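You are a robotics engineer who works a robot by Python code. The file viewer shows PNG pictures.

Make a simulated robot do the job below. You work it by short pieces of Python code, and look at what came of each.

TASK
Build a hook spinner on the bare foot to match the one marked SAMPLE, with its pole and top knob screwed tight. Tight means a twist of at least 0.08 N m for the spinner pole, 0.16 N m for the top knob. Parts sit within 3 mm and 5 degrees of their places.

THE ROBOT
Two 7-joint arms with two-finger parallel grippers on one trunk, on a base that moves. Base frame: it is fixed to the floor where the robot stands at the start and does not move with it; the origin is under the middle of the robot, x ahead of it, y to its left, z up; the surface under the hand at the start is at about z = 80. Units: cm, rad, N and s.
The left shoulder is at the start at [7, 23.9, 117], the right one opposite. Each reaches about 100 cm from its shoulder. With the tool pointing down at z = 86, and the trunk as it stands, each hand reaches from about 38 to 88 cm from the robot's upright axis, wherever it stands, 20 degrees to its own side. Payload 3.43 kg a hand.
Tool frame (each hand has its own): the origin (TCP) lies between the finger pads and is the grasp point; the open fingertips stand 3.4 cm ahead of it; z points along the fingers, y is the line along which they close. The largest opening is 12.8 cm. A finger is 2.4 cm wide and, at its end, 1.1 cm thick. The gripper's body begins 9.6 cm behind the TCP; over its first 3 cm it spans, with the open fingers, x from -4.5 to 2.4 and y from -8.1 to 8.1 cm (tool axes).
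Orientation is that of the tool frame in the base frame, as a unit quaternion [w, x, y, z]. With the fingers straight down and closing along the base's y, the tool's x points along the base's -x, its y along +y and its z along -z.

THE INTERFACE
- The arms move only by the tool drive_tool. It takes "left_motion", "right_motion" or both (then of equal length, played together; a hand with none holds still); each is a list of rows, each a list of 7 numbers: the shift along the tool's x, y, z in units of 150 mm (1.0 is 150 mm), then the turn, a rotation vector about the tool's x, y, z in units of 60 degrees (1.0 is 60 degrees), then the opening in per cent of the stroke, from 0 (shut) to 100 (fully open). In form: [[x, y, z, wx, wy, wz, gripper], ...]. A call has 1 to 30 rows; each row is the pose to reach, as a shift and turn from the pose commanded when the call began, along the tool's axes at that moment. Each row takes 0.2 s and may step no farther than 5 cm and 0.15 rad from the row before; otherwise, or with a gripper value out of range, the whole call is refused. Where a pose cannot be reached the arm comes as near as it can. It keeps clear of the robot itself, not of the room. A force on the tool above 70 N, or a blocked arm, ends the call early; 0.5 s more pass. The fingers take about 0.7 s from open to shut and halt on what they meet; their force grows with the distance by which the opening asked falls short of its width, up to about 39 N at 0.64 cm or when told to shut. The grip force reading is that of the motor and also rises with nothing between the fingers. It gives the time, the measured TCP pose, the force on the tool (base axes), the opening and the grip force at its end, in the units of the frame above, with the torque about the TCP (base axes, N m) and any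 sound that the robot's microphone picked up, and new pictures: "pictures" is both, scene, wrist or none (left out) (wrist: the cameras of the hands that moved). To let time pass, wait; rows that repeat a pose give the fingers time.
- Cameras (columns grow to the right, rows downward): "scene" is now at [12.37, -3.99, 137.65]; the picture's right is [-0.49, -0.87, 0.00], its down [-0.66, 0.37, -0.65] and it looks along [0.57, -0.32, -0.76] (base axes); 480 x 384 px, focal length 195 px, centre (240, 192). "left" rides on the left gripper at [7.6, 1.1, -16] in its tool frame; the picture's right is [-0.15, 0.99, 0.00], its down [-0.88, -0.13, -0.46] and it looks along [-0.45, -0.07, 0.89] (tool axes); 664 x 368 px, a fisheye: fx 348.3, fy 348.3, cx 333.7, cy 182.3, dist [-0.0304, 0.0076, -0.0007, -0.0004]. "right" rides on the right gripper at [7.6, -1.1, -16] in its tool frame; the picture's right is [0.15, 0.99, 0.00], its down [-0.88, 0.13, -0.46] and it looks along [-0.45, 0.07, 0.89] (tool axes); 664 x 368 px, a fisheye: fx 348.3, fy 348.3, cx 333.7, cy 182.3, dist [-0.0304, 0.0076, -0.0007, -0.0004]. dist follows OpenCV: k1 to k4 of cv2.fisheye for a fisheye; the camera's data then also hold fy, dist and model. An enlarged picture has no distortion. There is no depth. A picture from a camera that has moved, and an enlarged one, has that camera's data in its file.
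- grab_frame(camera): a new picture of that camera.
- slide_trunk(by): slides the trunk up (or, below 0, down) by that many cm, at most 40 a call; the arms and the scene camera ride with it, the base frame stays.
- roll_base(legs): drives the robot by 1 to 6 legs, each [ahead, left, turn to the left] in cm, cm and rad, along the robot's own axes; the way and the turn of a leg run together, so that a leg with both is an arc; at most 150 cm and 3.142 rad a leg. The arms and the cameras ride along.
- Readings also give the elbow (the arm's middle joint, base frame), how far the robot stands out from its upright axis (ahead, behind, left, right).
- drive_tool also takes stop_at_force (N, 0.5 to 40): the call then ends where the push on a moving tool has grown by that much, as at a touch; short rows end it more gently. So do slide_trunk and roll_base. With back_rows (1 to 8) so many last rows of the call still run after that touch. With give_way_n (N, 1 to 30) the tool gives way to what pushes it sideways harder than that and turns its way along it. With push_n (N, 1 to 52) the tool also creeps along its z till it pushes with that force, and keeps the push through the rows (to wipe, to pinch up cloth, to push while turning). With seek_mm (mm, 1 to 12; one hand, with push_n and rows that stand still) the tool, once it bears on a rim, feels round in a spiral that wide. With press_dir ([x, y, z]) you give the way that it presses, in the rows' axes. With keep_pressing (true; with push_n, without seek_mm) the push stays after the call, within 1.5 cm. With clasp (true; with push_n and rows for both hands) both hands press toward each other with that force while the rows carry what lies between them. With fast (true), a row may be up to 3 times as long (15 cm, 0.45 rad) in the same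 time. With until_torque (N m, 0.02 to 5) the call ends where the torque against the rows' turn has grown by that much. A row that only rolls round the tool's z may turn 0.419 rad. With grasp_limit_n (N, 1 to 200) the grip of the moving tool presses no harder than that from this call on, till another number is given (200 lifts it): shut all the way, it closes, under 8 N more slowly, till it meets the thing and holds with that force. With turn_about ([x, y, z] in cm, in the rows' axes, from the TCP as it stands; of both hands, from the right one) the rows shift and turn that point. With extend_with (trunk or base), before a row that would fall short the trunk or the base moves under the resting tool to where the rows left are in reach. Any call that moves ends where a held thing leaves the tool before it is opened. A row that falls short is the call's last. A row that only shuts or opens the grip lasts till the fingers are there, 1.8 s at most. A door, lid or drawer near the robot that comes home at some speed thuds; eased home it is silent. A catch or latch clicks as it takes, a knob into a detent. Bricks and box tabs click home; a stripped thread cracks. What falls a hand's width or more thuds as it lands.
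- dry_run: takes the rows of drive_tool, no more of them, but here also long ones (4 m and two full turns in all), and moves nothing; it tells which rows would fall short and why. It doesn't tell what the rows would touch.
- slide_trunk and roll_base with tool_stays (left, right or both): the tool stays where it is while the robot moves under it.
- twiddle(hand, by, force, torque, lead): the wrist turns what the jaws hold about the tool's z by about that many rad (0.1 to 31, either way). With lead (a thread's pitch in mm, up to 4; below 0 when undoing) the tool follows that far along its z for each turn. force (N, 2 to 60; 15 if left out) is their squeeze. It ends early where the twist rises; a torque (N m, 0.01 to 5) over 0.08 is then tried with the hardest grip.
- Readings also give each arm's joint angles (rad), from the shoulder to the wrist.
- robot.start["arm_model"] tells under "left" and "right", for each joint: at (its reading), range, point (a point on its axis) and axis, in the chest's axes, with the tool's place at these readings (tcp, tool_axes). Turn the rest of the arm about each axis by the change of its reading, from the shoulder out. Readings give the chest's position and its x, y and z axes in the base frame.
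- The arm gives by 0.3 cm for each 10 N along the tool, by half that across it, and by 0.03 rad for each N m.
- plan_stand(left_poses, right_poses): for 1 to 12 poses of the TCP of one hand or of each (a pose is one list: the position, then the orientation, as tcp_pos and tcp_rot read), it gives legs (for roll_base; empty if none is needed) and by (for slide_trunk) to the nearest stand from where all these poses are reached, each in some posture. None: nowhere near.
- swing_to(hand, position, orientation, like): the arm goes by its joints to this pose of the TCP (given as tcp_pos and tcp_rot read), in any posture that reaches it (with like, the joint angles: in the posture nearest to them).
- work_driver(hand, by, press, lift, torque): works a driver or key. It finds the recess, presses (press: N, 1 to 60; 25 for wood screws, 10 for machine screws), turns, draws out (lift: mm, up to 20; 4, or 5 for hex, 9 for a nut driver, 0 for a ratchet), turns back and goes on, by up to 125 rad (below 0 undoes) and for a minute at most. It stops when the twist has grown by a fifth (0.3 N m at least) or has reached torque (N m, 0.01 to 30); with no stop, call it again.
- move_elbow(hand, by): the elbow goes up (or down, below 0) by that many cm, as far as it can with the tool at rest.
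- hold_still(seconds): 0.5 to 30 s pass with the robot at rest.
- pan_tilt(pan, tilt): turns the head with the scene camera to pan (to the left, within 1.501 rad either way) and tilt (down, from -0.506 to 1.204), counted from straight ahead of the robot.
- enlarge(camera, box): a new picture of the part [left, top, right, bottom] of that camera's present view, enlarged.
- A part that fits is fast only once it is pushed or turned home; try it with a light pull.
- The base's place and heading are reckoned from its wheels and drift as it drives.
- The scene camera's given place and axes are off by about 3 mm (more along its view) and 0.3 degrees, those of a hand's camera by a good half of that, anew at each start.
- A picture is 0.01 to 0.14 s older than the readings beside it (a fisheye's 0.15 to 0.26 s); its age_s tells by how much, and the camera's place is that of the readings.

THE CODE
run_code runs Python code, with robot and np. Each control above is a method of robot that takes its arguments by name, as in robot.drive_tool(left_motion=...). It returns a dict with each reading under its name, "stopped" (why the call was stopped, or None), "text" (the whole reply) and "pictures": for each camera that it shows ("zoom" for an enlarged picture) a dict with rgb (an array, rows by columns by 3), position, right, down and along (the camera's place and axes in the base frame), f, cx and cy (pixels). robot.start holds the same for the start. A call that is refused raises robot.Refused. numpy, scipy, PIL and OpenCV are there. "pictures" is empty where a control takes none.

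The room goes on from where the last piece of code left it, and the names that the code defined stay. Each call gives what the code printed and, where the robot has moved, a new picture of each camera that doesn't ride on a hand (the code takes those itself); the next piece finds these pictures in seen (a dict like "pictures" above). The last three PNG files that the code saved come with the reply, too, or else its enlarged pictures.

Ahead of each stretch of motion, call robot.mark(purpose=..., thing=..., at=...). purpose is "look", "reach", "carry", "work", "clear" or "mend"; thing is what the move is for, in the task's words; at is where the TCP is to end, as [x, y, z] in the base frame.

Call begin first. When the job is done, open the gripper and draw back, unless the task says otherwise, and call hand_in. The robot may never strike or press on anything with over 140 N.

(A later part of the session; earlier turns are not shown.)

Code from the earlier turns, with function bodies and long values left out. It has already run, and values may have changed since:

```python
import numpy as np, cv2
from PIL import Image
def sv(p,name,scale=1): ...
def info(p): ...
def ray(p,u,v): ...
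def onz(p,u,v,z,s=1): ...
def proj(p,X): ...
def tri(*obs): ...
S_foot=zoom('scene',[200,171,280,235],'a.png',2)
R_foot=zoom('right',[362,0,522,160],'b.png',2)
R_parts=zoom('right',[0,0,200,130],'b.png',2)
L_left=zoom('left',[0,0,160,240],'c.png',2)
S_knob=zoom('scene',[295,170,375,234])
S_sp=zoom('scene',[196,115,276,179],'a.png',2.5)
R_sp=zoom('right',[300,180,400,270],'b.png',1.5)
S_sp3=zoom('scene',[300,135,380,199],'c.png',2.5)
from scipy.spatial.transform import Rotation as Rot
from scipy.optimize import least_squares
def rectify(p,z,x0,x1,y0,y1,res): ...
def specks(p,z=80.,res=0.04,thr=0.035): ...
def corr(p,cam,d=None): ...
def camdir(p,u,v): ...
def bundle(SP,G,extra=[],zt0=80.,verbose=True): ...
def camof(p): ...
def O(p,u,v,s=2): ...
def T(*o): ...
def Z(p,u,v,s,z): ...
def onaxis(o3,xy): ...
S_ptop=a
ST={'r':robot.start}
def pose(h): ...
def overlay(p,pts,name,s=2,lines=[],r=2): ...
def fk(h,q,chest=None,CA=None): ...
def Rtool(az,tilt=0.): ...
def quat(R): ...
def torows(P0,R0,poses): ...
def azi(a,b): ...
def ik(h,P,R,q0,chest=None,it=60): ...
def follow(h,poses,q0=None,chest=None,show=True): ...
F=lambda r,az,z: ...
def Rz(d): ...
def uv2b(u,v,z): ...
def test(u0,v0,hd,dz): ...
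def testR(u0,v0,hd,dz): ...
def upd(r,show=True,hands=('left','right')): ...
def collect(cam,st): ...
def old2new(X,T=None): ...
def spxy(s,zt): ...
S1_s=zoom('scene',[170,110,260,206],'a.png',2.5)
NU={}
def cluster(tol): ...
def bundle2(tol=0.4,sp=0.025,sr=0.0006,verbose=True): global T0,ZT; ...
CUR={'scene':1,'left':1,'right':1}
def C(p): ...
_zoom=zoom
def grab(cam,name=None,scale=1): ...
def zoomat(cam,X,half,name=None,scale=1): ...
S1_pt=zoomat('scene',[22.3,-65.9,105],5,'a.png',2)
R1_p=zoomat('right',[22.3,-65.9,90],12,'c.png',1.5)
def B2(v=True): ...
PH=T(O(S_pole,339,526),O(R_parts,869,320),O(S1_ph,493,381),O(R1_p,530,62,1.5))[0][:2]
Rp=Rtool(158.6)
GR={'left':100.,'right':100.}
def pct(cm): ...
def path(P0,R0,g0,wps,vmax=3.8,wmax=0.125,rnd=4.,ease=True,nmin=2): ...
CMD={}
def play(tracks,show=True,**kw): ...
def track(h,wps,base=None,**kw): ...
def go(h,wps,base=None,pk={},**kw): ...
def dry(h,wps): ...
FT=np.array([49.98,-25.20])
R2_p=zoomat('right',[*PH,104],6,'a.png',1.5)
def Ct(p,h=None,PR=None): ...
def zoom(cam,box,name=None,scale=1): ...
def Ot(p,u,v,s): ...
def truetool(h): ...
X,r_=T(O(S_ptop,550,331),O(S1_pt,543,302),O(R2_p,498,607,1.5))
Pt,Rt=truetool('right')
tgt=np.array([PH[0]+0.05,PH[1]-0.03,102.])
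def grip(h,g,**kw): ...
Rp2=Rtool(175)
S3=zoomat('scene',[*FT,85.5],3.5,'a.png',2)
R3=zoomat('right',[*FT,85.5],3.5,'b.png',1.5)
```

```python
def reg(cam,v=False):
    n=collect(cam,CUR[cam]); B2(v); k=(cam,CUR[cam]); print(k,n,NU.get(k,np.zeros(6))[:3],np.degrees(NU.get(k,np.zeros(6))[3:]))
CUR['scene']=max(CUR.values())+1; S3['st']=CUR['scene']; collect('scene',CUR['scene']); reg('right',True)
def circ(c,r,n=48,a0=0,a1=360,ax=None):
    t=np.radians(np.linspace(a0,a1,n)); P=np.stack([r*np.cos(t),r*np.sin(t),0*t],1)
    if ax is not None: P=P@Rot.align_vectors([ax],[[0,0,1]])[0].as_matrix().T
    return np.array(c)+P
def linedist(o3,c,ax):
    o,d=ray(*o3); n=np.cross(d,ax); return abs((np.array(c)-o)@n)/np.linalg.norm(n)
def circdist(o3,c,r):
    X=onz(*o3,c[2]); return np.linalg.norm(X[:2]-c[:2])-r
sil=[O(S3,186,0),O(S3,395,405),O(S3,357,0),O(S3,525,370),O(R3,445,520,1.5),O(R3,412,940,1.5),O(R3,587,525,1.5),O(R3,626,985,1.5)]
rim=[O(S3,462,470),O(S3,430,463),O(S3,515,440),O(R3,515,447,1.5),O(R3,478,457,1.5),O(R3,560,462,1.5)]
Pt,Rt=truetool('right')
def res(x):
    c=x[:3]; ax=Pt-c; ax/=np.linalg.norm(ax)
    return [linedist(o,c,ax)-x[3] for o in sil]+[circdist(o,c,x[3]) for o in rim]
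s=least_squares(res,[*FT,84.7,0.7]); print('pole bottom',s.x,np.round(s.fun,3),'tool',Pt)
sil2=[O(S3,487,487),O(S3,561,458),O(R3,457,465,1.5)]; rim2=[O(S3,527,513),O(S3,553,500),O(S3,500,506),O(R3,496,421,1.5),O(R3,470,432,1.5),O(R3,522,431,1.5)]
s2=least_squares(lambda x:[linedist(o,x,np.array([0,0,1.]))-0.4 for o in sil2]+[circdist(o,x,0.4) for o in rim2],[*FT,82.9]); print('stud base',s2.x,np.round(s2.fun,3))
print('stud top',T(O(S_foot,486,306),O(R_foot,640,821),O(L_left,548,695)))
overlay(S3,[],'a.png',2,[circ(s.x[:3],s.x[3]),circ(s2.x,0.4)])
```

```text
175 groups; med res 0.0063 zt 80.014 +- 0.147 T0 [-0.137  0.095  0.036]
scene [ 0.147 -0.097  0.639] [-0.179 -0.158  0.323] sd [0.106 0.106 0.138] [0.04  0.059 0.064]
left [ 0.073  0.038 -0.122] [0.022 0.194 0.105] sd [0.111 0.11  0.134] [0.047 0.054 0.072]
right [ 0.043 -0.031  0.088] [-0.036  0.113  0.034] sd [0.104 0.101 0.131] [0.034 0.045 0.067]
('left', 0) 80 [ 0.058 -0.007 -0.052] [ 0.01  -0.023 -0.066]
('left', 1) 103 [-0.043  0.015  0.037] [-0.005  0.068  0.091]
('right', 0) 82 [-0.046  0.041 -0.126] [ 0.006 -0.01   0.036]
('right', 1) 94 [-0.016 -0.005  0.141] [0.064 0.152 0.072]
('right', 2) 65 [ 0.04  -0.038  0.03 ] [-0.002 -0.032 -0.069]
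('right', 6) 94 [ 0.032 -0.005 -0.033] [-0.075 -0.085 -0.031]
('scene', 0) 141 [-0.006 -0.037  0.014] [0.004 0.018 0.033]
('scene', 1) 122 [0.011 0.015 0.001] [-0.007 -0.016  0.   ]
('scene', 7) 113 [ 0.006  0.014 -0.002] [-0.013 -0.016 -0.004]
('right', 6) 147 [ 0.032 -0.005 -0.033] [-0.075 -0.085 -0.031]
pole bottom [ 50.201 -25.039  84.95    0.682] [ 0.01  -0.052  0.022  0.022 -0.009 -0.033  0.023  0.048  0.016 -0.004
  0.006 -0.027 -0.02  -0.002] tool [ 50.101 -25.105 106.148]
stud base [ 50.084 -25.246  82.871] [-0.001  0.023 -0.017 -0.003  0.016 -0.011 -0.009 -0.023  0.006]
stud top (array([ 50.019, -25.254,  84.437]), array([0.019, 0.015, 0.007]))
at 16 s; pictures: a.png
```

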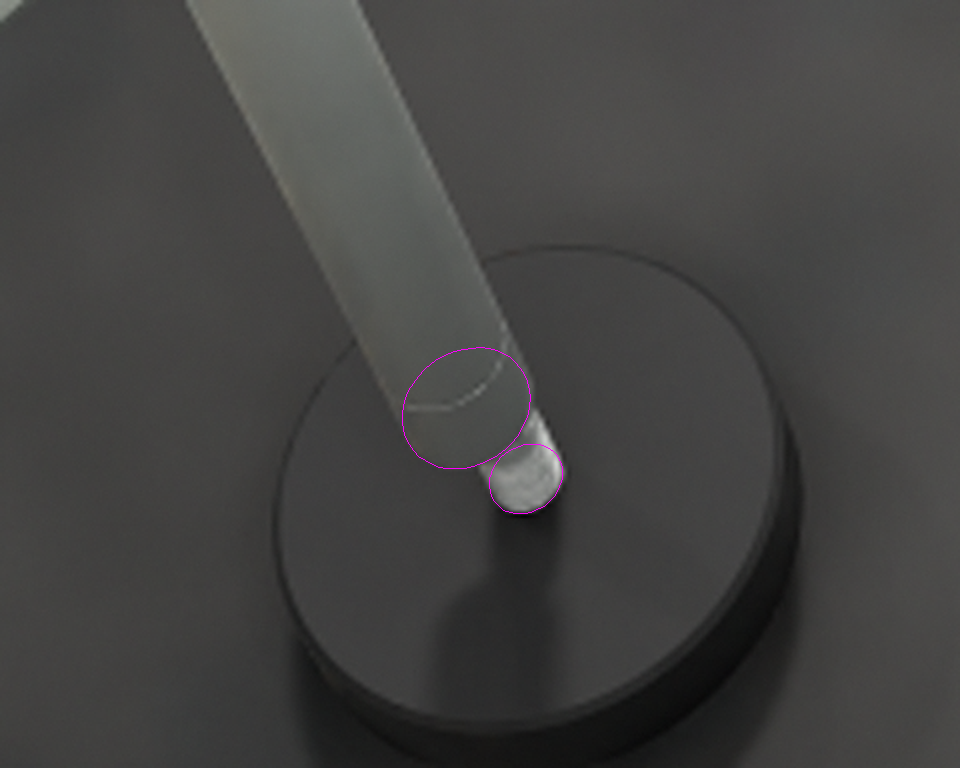

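```python
def rel(h,moves,pk={},**kw):
    """moves: list of (dP base, g) relative to the commanded pose"""
    P0,R0=pose(h)
    return go(h,[(P0+np.array(d,float),R0,g) for d,g in moves],base=(P0,R0),pk=pk,**kw)
def rows(h,ds,g=None,**kw):
    P0,R0=pose(h); g=GR[h] if g is None else g
    return play({h:(P0,R0,[(P0+np.array(d,float),R0,g) for d in ds])},**kw)
d=np.array([-0.13,-0.2,0])
r=rows('right',[d*0.7+[0,0,-0.05],d+[0,0,-0.15]]+[d+[0,0,-z] for z in np.arange(0.3,2.11,0.15)],stop_at_force=4)
S3=zoomat('scene',[*FT,85.5],3.5,'a.png',2); R3=zoomat('right',[*FT,85.5],3.5,'b.png',1.5)
```

```text
stopped: stopped in row 8 (right hand): the force on the tool changed by as much as was asked; the commanded pose now lies on the row's line, as far along as the tool got t 18.4
right [ 49.98 -25.53 105.56] az 174.61 tilt 0.11 side -0.01 F [0.1, -0.1, -2.9] T [-0.05, 0.01, 0.01] w 1.33 gf 38.8
   q [1.461, 0.368, -1.442, 2.121, 1.525, -1.702, 1.466] elbow [39.45, -57.31, 125.24]
  > right joints allow a turn about the tool's z of: [1.571, -4.363]
  > stopped in row 8 (right hand): the force on the tool changed by as much as was asked; the commanded pose now lies on the row's line, as far along as the tool got
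at 18 s; pictures: scene, a.png, b.png
```

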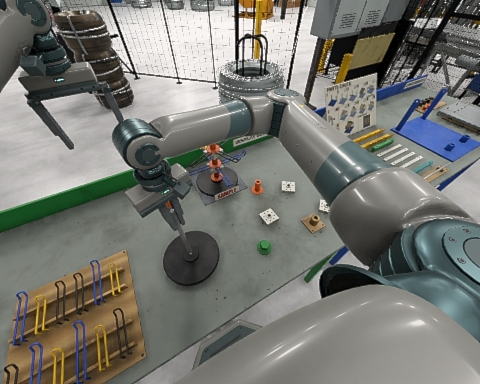

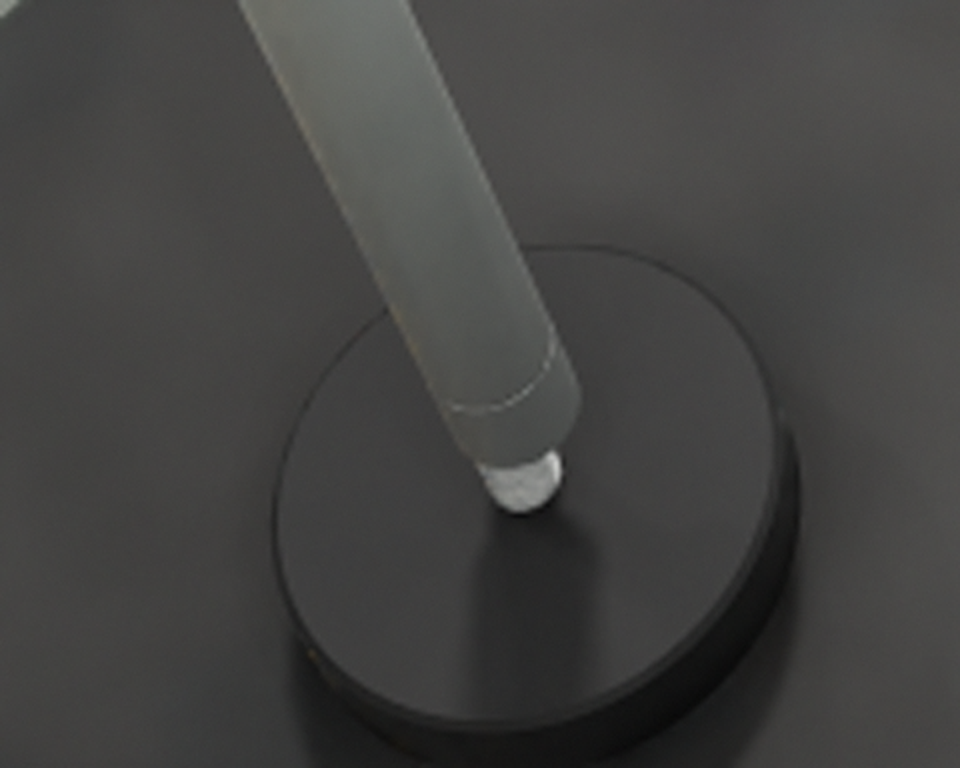

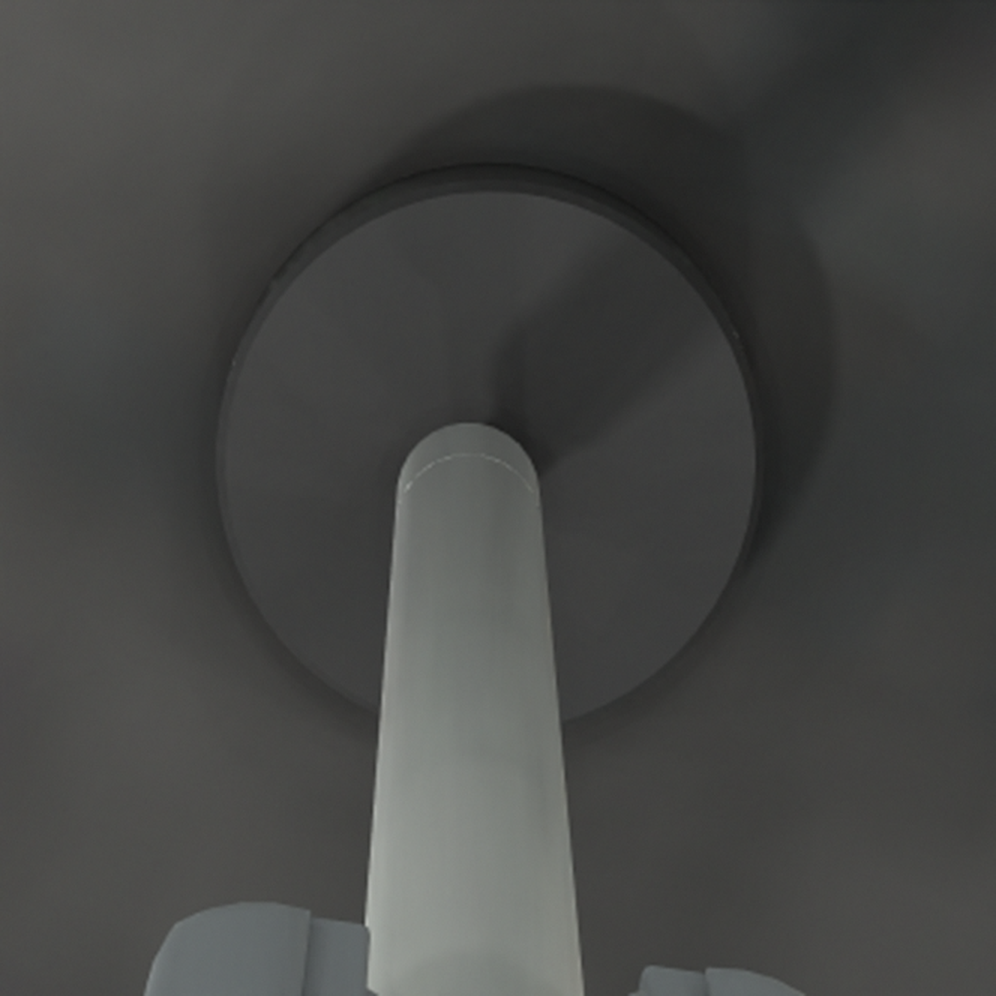

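```python
r=rows('right',[[0.02,0.08,0.03],[0.03,0.14,0.03]])
R3=zoomat('right',[*FT,85.5],3.5,'b.png',1.5); S3=zoomat('scene',[*FT,85.5],3.5,'a.png',2)
```

```text
stopped: None t 18.9
right [ 49.89 -25.49 105.62] az 174.61 tilt 0.11 side -0.01 F [0.7, -0.2, -3.3] T [0.03, 0.01, 0.05] w 1.33 gf 38.7
   q [1.463, 0.365, -1.442, 2.121, 1.525, -1.702, 1.468] elbow [39.75, -57.38, 125.3]
  > right joints allow a turn about the tool's z of: [1.571, -4.363]
at 19 s; pictures: scene, b.png, a.png
```

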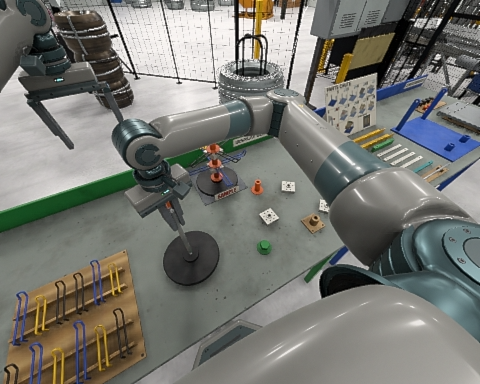

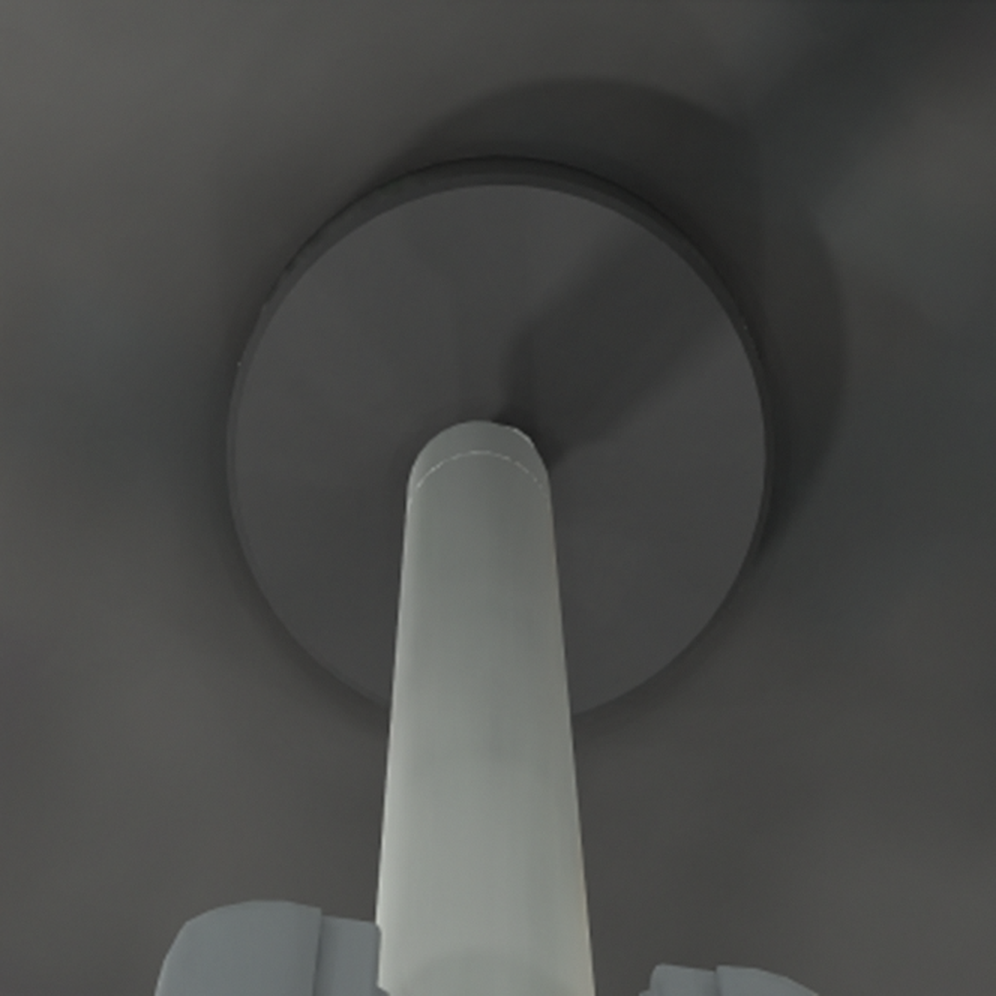

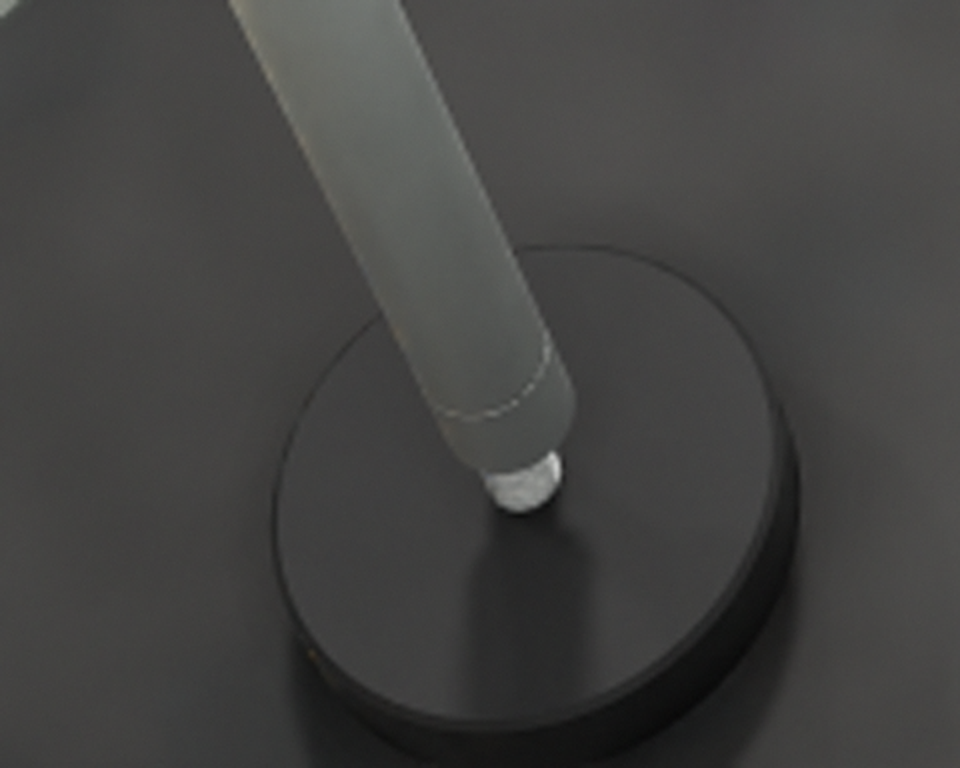

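```python
def call(h,rws,**kw):
    r=robot.drive_tool(**{h+'_motion':[[float(a) for a in row] for row in rws]},**kw); GR[h]=rws[-1][6]; CUR[h]=max(CUR.values())+1; return upd(r,hands=(h,))
robot.mark(purpose='work',thing='spinner pole',at=[*map(float,FT),104.1])
r=rows('right',[[0.04,0.08,0.0],[0.06,0.13,0.0]])
r=call('right',[[0,0,0,0,0,0,0]]*3,push_n=8,seek_mm=4)
R3=zoomat('right',[*FT,85.5],3.5,'b.png',1.5); S3=zoomat('scene',[*FT,85.5],3.5,'a.png',2)
```

```text
stopped: None t 19.5
right [ 49.93 -25.25 105.62] az 174.61 tilt 0.11 side -0.01 F [-1.6, 0.3, -2.6] T [0.04, -0.01, -0.02] w 1.33 gf 39.6
   q [1.463, 0.361, -1.442, 2.119, 1.525, -1.702, 1.47] elbow [39.89, -56.94, 125.17]
  > right joints allow a turn about the tool's z of: [1.571, -4.363]
stopped: None t 37.1
right [ 50.03 -25.26 104.61] az 174.61 tilt 0.11 side -0.01 F [3.7, -0.2, 3.0] T [0.09, -0.15, -0.01] w 1.33 gf 39.4
   q [1.44, 0.363, -1.445, 2.119, 1.501, -1.702, 1.466] elbow [39.61, -57.13, 124.32]
  > right joints allow a turn about the tool's z of: [1.571, -4.363]
  > the right tool went since the first touch: [-0.02, -0.03, -0.01]
at 37 s; pictures: scene, b.png, a.png
```

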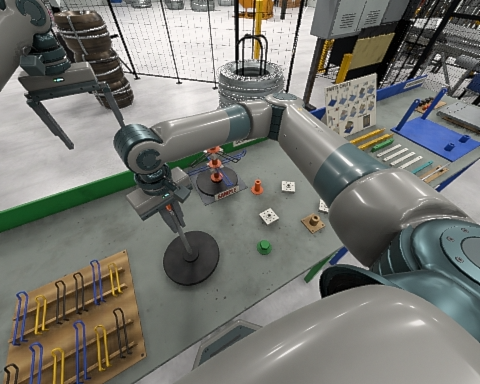

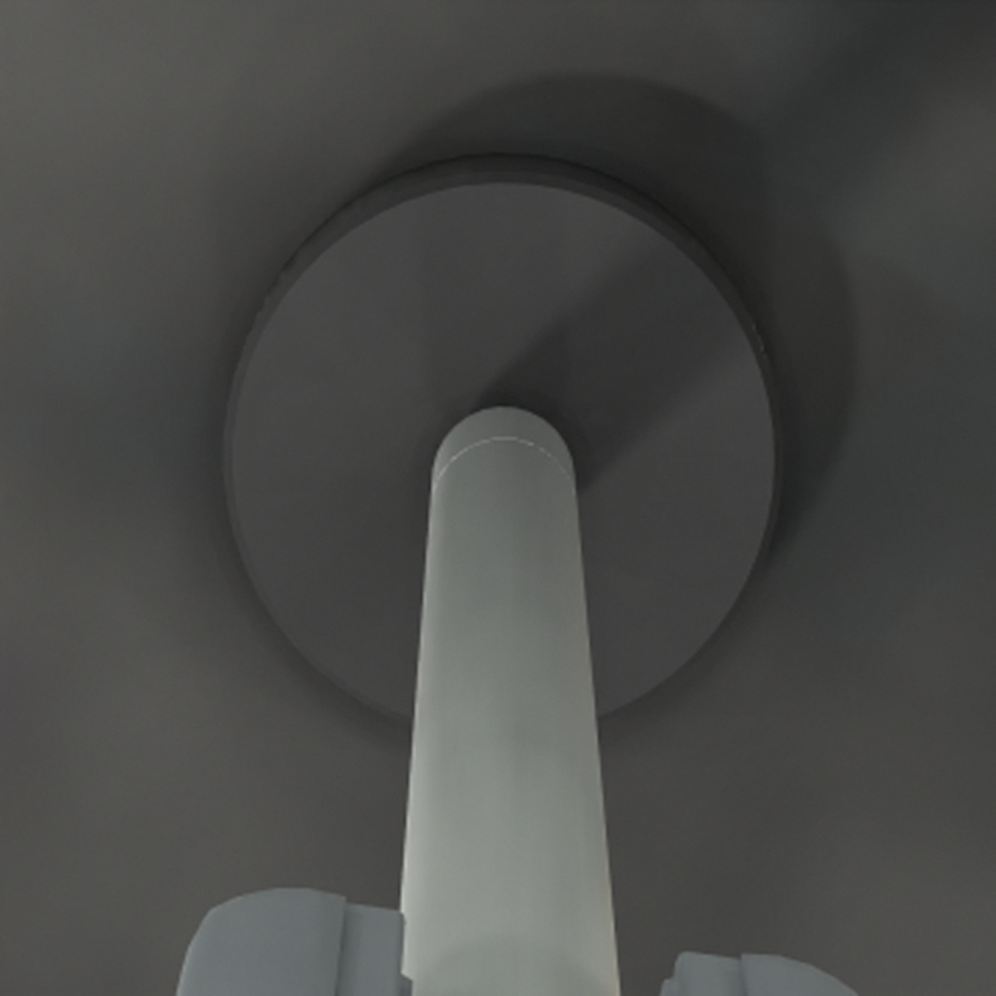

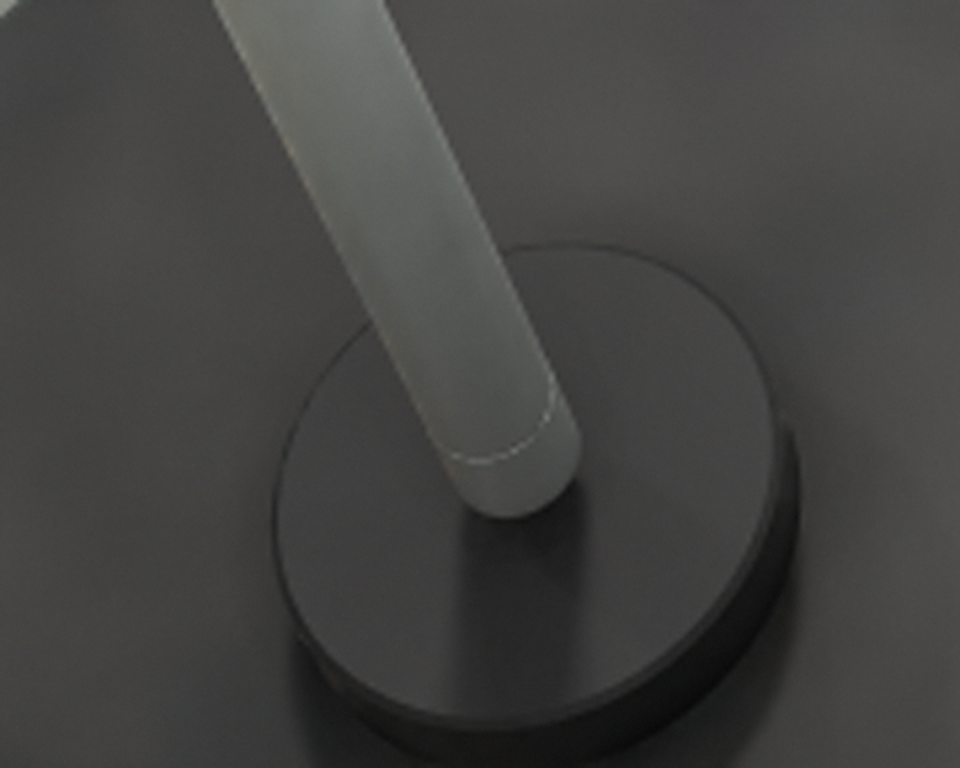

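```python
r=upd(robot.twiddle(hand='right',by=31,force=15,torque=0.14,lead=1.25),hands=('right',)); CUR['right']=max(CUR.values())+1
R3=zoomat('right',[*FT,85.5],3.5,'b.png',1.5); S3=zoomat('scene',[*FT,85.5],3.5,'a.png',2)
```

```text
stopped: None t 102.2
right [ 50.09 -25.26 104.33] az 104.54 tilt 0.19 side -0.87 F [0.5, 0.4, 1.3] T [-0.02, 0.0, -0.04] w 2.39 gf 0.1
   q [1.274, 0.326, -1.264, 2.103, 1.435, -1.892, 2.66] elbow [39.24, -55.7, 118.11]
  > fingers rolled: 20.071
  > strokes: 7
at 102 s; pictures: scene, b.png, a.png
```

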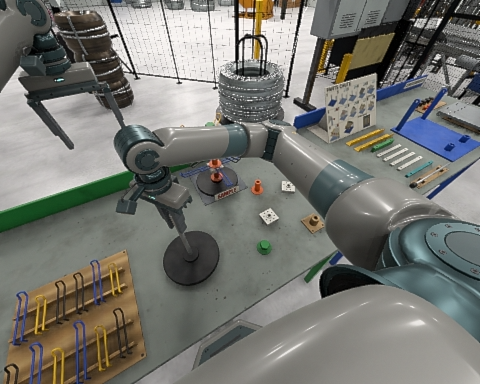

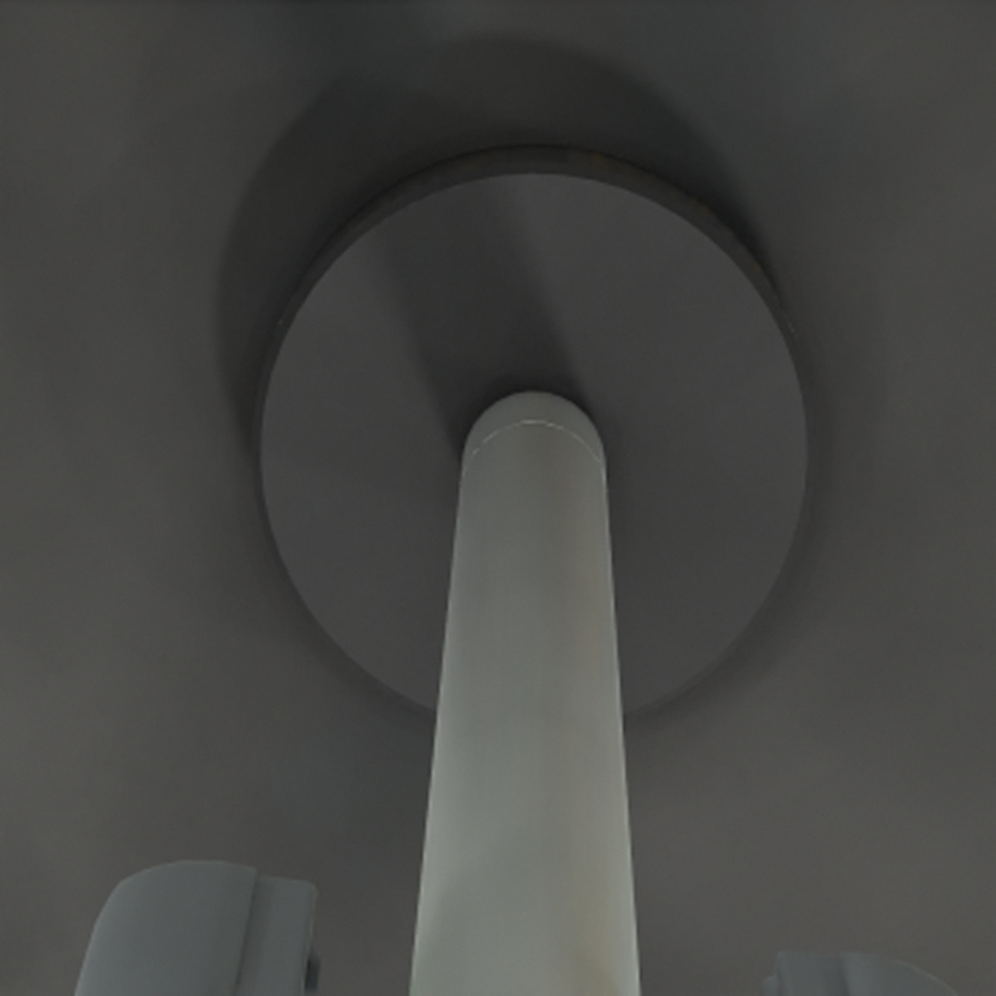

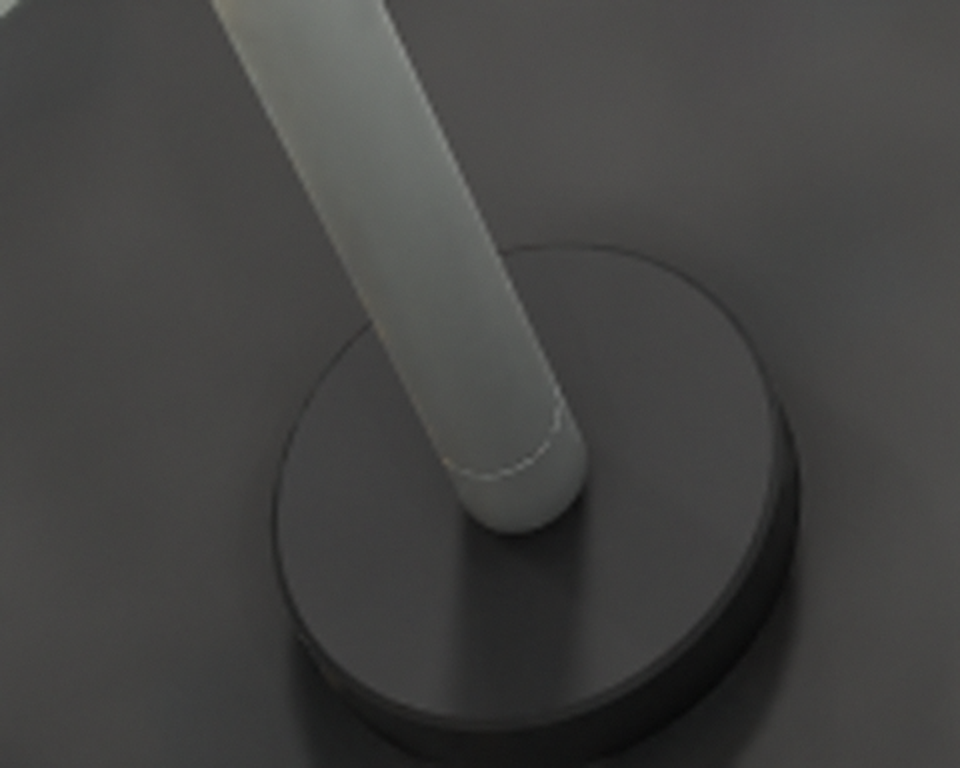

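```python
print(r['text']); print(r['stopped'])
rim=[O(S3,515,534),O(S3,480,525),O(S3,560,515),O(S3,583,483)]
sil=[O(S3,213,0),O(S3,440,455),O(S3,382,0),O(S3,570,412)]
for cxy in ([50.084,-25.246],):
    s=least_squares(lambda x:[circdist(o,np.array([*cxy,x[0]]),0.69) for o in rim],[83.]); print(s.x,s.fun)
overlay(S3,[],'a.png',2,[circ([50.084,-25.246,82.87],0.69),circ([50.084,-25.246,82.87],2.62)])
```

```text
time_s: 102.2
left_tcp_pos: [78.74, -25.87, 120.75]
left_tcp_rot: [-0.001, 0.184, 0.983, 0.001]
left_wrist_force: [-0.6, -0.6, 0.1]
left_mean force: [0.01, 0.06, 0.02]
left_wrist_torque: [0.01, -0.01, 0.02]
left_grip_width: 12.81
left_grip_force: 0.0
left_joint angles: [1.573, 0.164, -1.058, 1.068, 1.304, -2.016, 0.843]
left_elbow: [64.52, 2.21, 130.79]
right_tcp_pos: [50.09, -25.26, 104.33]
right_tcp_rot: [-0.006, 0.612, 0.791, -0.005]
right_wrist_force: [0.5, 0.4, 1.3]
right_mean force: [-0.21, 0.34, -0.1]
right_wrist_torque: [-0.02, 0.0, -0.04]
right_grip_width: 2.39
right_grip_force: 0.1
right_joint angles: [1.274, 0.326, -1.264, 2.103, 1.435, -1.892, 2.66]
right_elbow: [39.24, -55.7, 118.11]
trunk travel left (down, up): [-77.3, 16.7]
robot x, y, heading: [7.75, -6.53, -0.37]
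stands out: [79.0, 29.9, 36.9, 42.0]
chest position: [8.61, -6.34, 129.13]
chest axes: [[0.9325, -0.3612, -0.0049], [0.3612, 0.9325, 0.0001], [0.0045, -0.0019, 1.0]]
head pan, tilt: [-0.51, 0.859]
fingers rolled: 20.071
strokes: 7
None
[82.948] [ 0.001  0.006 -0.007  0.005]
at 102 s; pictures: a.png
```

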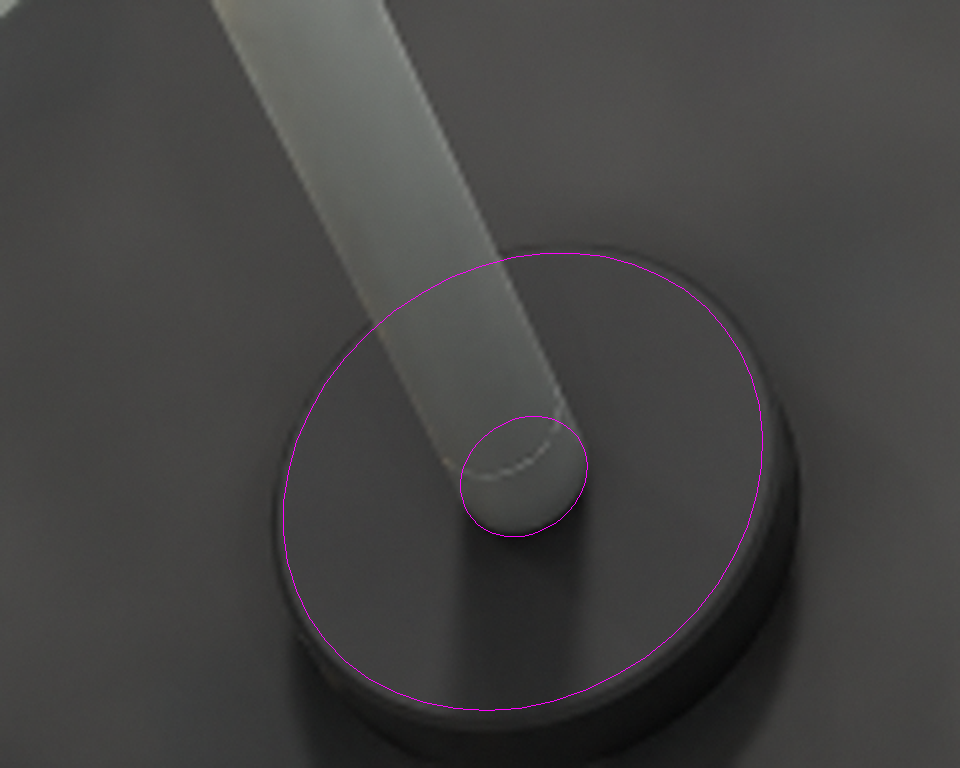

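```python
r=upd(robot.twiddle(hand='right',by=15,force=15,torque=0.14,lead=1.25),hands=('right',)); CUR['right']=max(CUR.values())+1
S3=zoomat('scene',[*FT,85.5],3.5,'a.png',2)
```

```text
stopped: the twist at the wrist rose to the torque asked for t 149.9
right [ 50.11 -25.28 104.37] az 249.32 tilt 0.25 side 0.04 F [0.4, 0.3, -0.2] T [0.02, 0.01, -0.03] w 2.26 gf 0.0
   q [1.381, 0.353, -1.393, 2.11, 1.471, -1.761, 0.154] elbow [39.6, -56.6, 122.43]
  > fingers rolled: 6.301
  > strokes: 6
  > stopped: the twist at the wrist rose to the torque asked for
at 150 s; pictures: scene, a.png
```

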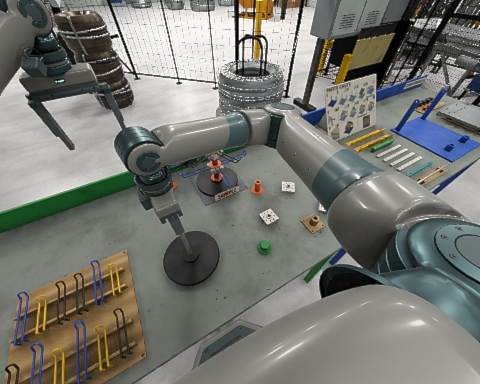

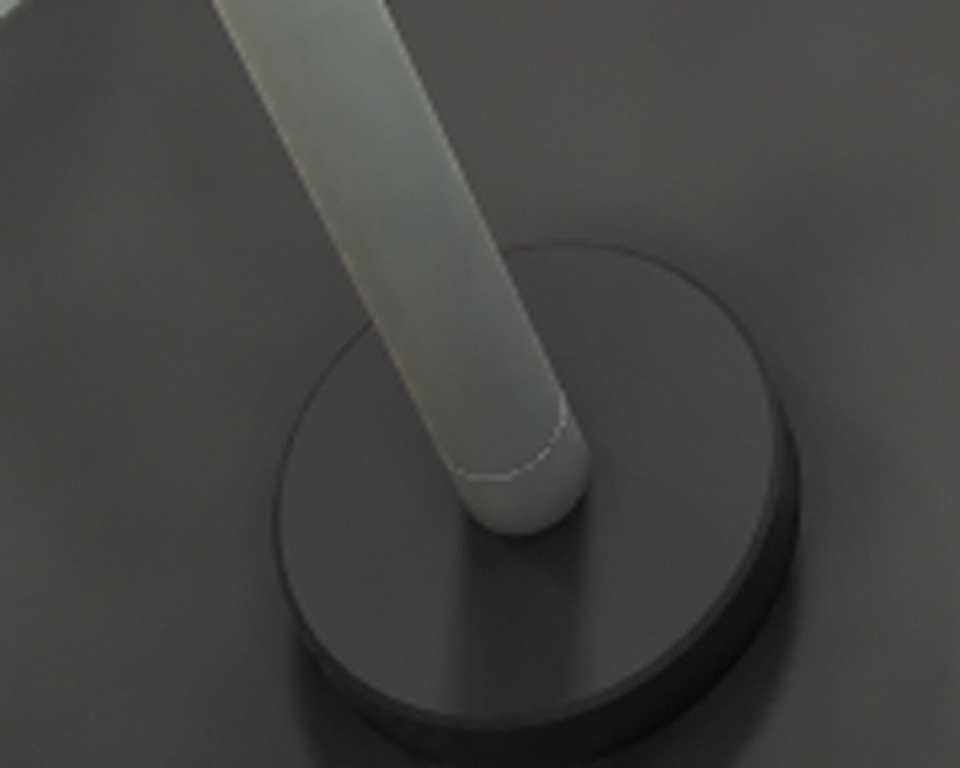

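```python
sp1=T(O(S_sp,532,512,2.5),O(R_sp,522,651,1.5),O(S1_s,125,894,2.5)); sp2=T(O(S_sp,597,251,2.5),O(L_left,619,1247),O(S1_s,122,673,2.5)); sp3=T(O(S_sp3,395,301,2.5),O(R_parts,965,1142),O(S1_s,1027,713,2.5))
print(sp1,sp2,sp3)
print('bore',np.linalg.norm(Z(R_sp,470,651,1.5,85.85)-Z(R_sp,575,651,1.5,85.85)),'tube',np.linalg.norm(Z(R_sp,435,651,1.5,85.85)-Z(R_sp,611,651,1.5,85.85)),'flange',np.linalg.norm(Z(R_sp,331,445,1.5,80.25)-Z(R_sp,680,440,1.5,80.25)))
H1=np.array([T(O(S_knob,*a,2.5),O(R_parts,*b))[0] for a,b in zip([(363,245),(573,214),(686,385),(464,419)],[(1200,991),(1093,929),(1125,801),(1236,871)])]); print(H1.mean(0),[azi(H1[i],H1[(i+1)%4])%90 for i in range(4)])
print('hub bore',np.linalg.norm(Z(R1_p,369,881,1.5,82.4)-Z(R1_p,419,881,1.5,82.4)),'hole',np.linalg.norm(Z(R2_p,125,288,1.5,81.8)-Z(R2_p,150,289,1.5,81.8)))
SA=old2new(np.array([69.25,-58.59,0]))[:2]; FT=np.array([50.07,-25.25])
def seg(a,b,step=0.5):
    a,b=np.array(a,float),np.array(b,float); return a+np.linspace(0,1,max(2,int(np.linalg.norm(b-a)/step)+1))[:,None]*(b-a)
HL={'blue':12.0,'black':10.0,'yellow':8.0}
def hookcloud(peg,az,L):
    e=np.array([np.cos(np.radians(az)),np.sin(np.radians(az)),0]); n=np.array([-e[1],e[0],0]); peg=np.array(peg,float)
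    return np.vstack([np.vstack([seg(peg+s*n,peg+s*n+L*e),seg(peg+s*n+L*e,peg+s*n+(L+1.8)*e+[0,0,1.8])]) for s in(-1.05,1.05)])
def cyl(xy,r,z0,z1): return np.vstack([circ([*xy,z],r,12) for z in np.arange(z0,z1+.01,0.5)])
YAW=[-21.4,4.0,29.4]; COL=['blue','black','yellow']
OBS={'sample':np.vstack([cyl(SA,2.8,83,111.5)]+[hookcloud([SA[0]+2.05*np.cos(np.radians(YAW[t]+90*k)),SA[1]+2.05*np.sin(np.radians(YAW[t]+90*k)),90.8+8.2*t],YAW[t]+90*k,HL[COL[t]]) for t in range(3) for k in range(4)]),
 'pole':cyl(FT,0.7,83,109),'wall':np.vstack([seg(uv2b(100,-70,z),uv2b(100,60,z),1) for z in (84,88)]),
 'sp1':cyl(sp1[0][:2],1.25,80,85.8),'sp2':cyl(sp2[0][:2],1.25,80,85.8),'sp3':cyl(sp3[0][:2],1.25,80,85.8),'knob':cyl([31.8,-45.1],2.5,80,85),'holder':cyl(PH,1.6,80,84.5)}
def boxd(Q,lo,hi): return np.linalg.norm(np.maximum(np.maximum(np.array(lo)-Q,Q-np.array(hi)),0),axis=1)
def segd(Q,a,b):
    t=np.clip((Q-a)@(b-a)/((b-a)@(b-a)),0,1); return np.linalg.norm(Q-a-t[:,None]*(b-a),axis=1)
def clearance(P,R,w,cloud,pts=None):
    Q=(cloud-P)@R; Qa=Q.copy(); Qa[:,1]=np.abs(Q[:,1]); hw=max(7.,w/2+1.8)
    d={'finger':min(boxd(Qa,[-1.2,w/2,0],[1.2,w/2+1.1,3.4]).min(),boxd(Qa,[-1.3,w/2,-9.6],[1.3,w/2+1.8,0]).min()),'body':boxd(Q,[-4.5,-hw,-13.8],[2.4,hw,-9.6]).min(),
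       'cam':boxd(Q,[3,-3.2,-20],[10.8,3.2,-15]).min(),'flange':segd(Q,np.array([0,0,-16.]),np.array([0,0,-24.])).min()-3.6,'wrist':np.linalg.norm(Q-[0,0,-24],axis=1).min()-6.5}
    if pts is not None: d['fore']=segd(cloud,pts[3],pts[5]).min()-6; d['upper']=segd(cloud,pts[1],pts[3]).min()-7
    k=min(d,key=d.get); return d[k],k
def check(h,tr,skip=(),q0=None,arm=True,lim=4):
    q=np.array(ST['r'][h+'_joint angles'] if q0 is None else q0); worst={}; emax=0
    for i,(P,R,g) in enumerate(tr[2]):
        pts=None
        if arm: q,e,pts=ik(h,P,R,q,it=15); emax=max(emax,e)
        for n,c in OBS.items():
            if n in skip: continue
            d,k=clearance(P,R,g*0.128,c,pts)
            if n not in worst or d<worst[n][0]: worst[n]=(round(float(d),1),k,i)
    print(h,len(tr[2]),'rows; ik err %.3f'%emax,'q',np.round(q,2),{n:v for n,v in worst.items() if v[0]<lim}); return q
def tp(g,R,off): return np.array(g,float)-R@np.array(off,float)
Rs=Rtool(118,-32); gS=np.array([*sp2[0][:2],84.3]); offS=[0,0,2.0]
tL=track('left',[(tp(gS+[-2,4,16],Rs,offS),Rs,45),(tp(gS,Rs,offS)-Rs[:,2]*5.5,Rs,38)])
qL=check('left',tL); check('left',(0,0,[(tp(gS,Rs,offS),Rs,35)]),q0=qL)
Rh=Rtool(161,-32); gH=np.array([*H1.mean(0)[:2],81.1]); offH=[0.3,0,2.8]
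P0,R0=pose('right')
tR=track('right',[(P0+[0,0,4],R0,45),(P0+[0,0,10.5],Rtool(240),55),(tp(gH+[0,2,22],Rh,offH),Rtool(175,-15),62),(tp(gH+[0,0,5],Rh,offH),Rh,62)])
check('right',tR)
print(dry('left',[(w[0],w[1]) for w in tL[2][::3]]+[(tp(gS,Rs,offS),Rs)])); print(dry('right',[(w[0],w[1]) for w in tR[2][::3]]+[(tp(gH,Rh,offH),Rh)]))
Image.new('RGB',(8,8)).save('a.png')
```

```text
(array([ 73.61 , -34.152,  85.796]), array([0.019, 0.012, 0.027])) (array([ 84.144, -41.975,  85.871]), array([0.017, 0.077, 0.061])) (array([ 50.673, -66.077,  85.915]), array([0.026, 0.05 , 0.039]))
bore 1.5284753677787506 tube 2.562018097679044 flange 5.600844237048818
[ 37.796 -56.555  81.814] [np.float64(71.00057059283381), np.float64(69.86848540186764), np.float64(70.61665701578971), np.float64(70.5529682964329)]
hub bore 1.5289429813541267 hole 0.58566560267235
left 13 rows; ik err 0.000 q [ 1.11  0.15 -1.19  1.05  0.97 -1.03  0.11] {'sp2': (3.0, 'finger', 12)}
left 1 rows; ik err 0.000 q [ 1.1   0.02 -1.18  0.75  1.01 -0.91 -0.05] {'sample': (3.7, 'body', 0), 'wall': (2.8, 'finger', 0), 'sp2': (1.0, 'finger', 0)}
right 19 rows; ik err 0.000 q [ 0.73  1.32 -1.4   2.39  0.38 -1.09  1.32] {'pole': (0.2, 'finger', 0)}
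every row is in reach
every row is in reach
at 150 s; pictures: scene, a.png
```

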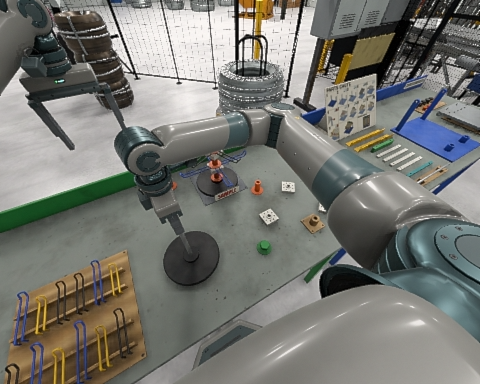

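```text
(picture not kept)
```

```python
GR['right']=19
tR=track('right',[(P0+[0,0,4],R0,45),(P0+[0,0,10.5],Rtool(240),55),(tp(gH+[0,2,22],Rh,offH),Rtool(175,-15),62),(tp(gH+[0,0,5],Rh,offH),Rh,62)])
check('right',tR)
tL=track('left',[(tp(gS+[-2,4,16],Rs,offS),Rs,45),(tp(gS,Rs,offS)-Rs[:,2]*5.5,Rs,38)],vmax=2.4,wmax=0.08)
robot.mark(purpose='reach',thing='spacer',at=[*map(float,tp(gS,Rs,offS))])
r=play({'left':tL,'right':tR})
L4=zoomat('left',gS,4.5,'a.png',1.5); R4=zoomat('right',gH,5.5,'b.png',1.5); 
CUR['scene']=max(CUR.values())+1; S4=zoomat('scene',[*FT,108.5],2.5,'c.png',2)
```

```text
right 19 rows; ik err 0.000 q [ 0.73  1.32 -1.4   2.39  0.38 -1.09  1.32] {'pole': (1.0, 'finger', 0)}
stopped: None t 155.4
left [ 82.25 -38.26  90.75] az 117.76 tilt -32.13 side 0.27 F [0.3, -1.1, 0.0] T [0.01, -0.04, -0.02] w 4.87 gf 0.1
   q [1.178, 0.187, -1.332, 1.087, 1.054, -0.972, 0.178] elbow [61.74, 3.75, 113.98]
right [ 36.6  -56.33  88.38] az 161.31 tilt -32.13 side -0.01 F [-1.2, -0.4, -0.3] T [0.0, -0.01, -0.03] w 7.93 gf 0.0
   q [0.92, 1.33, -1.62, 2.4, 0.353, -1.072, 1.379] elbow [1.06, -72.77, 121.07]
  > left joints allow a turn about the tool's z of: [3.316, -3.491]
  > right joints allow a turn about the tool's z of: [1.745, -4.712]
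at 155 s; pictures: scene, a.png, b.png, c.png
```

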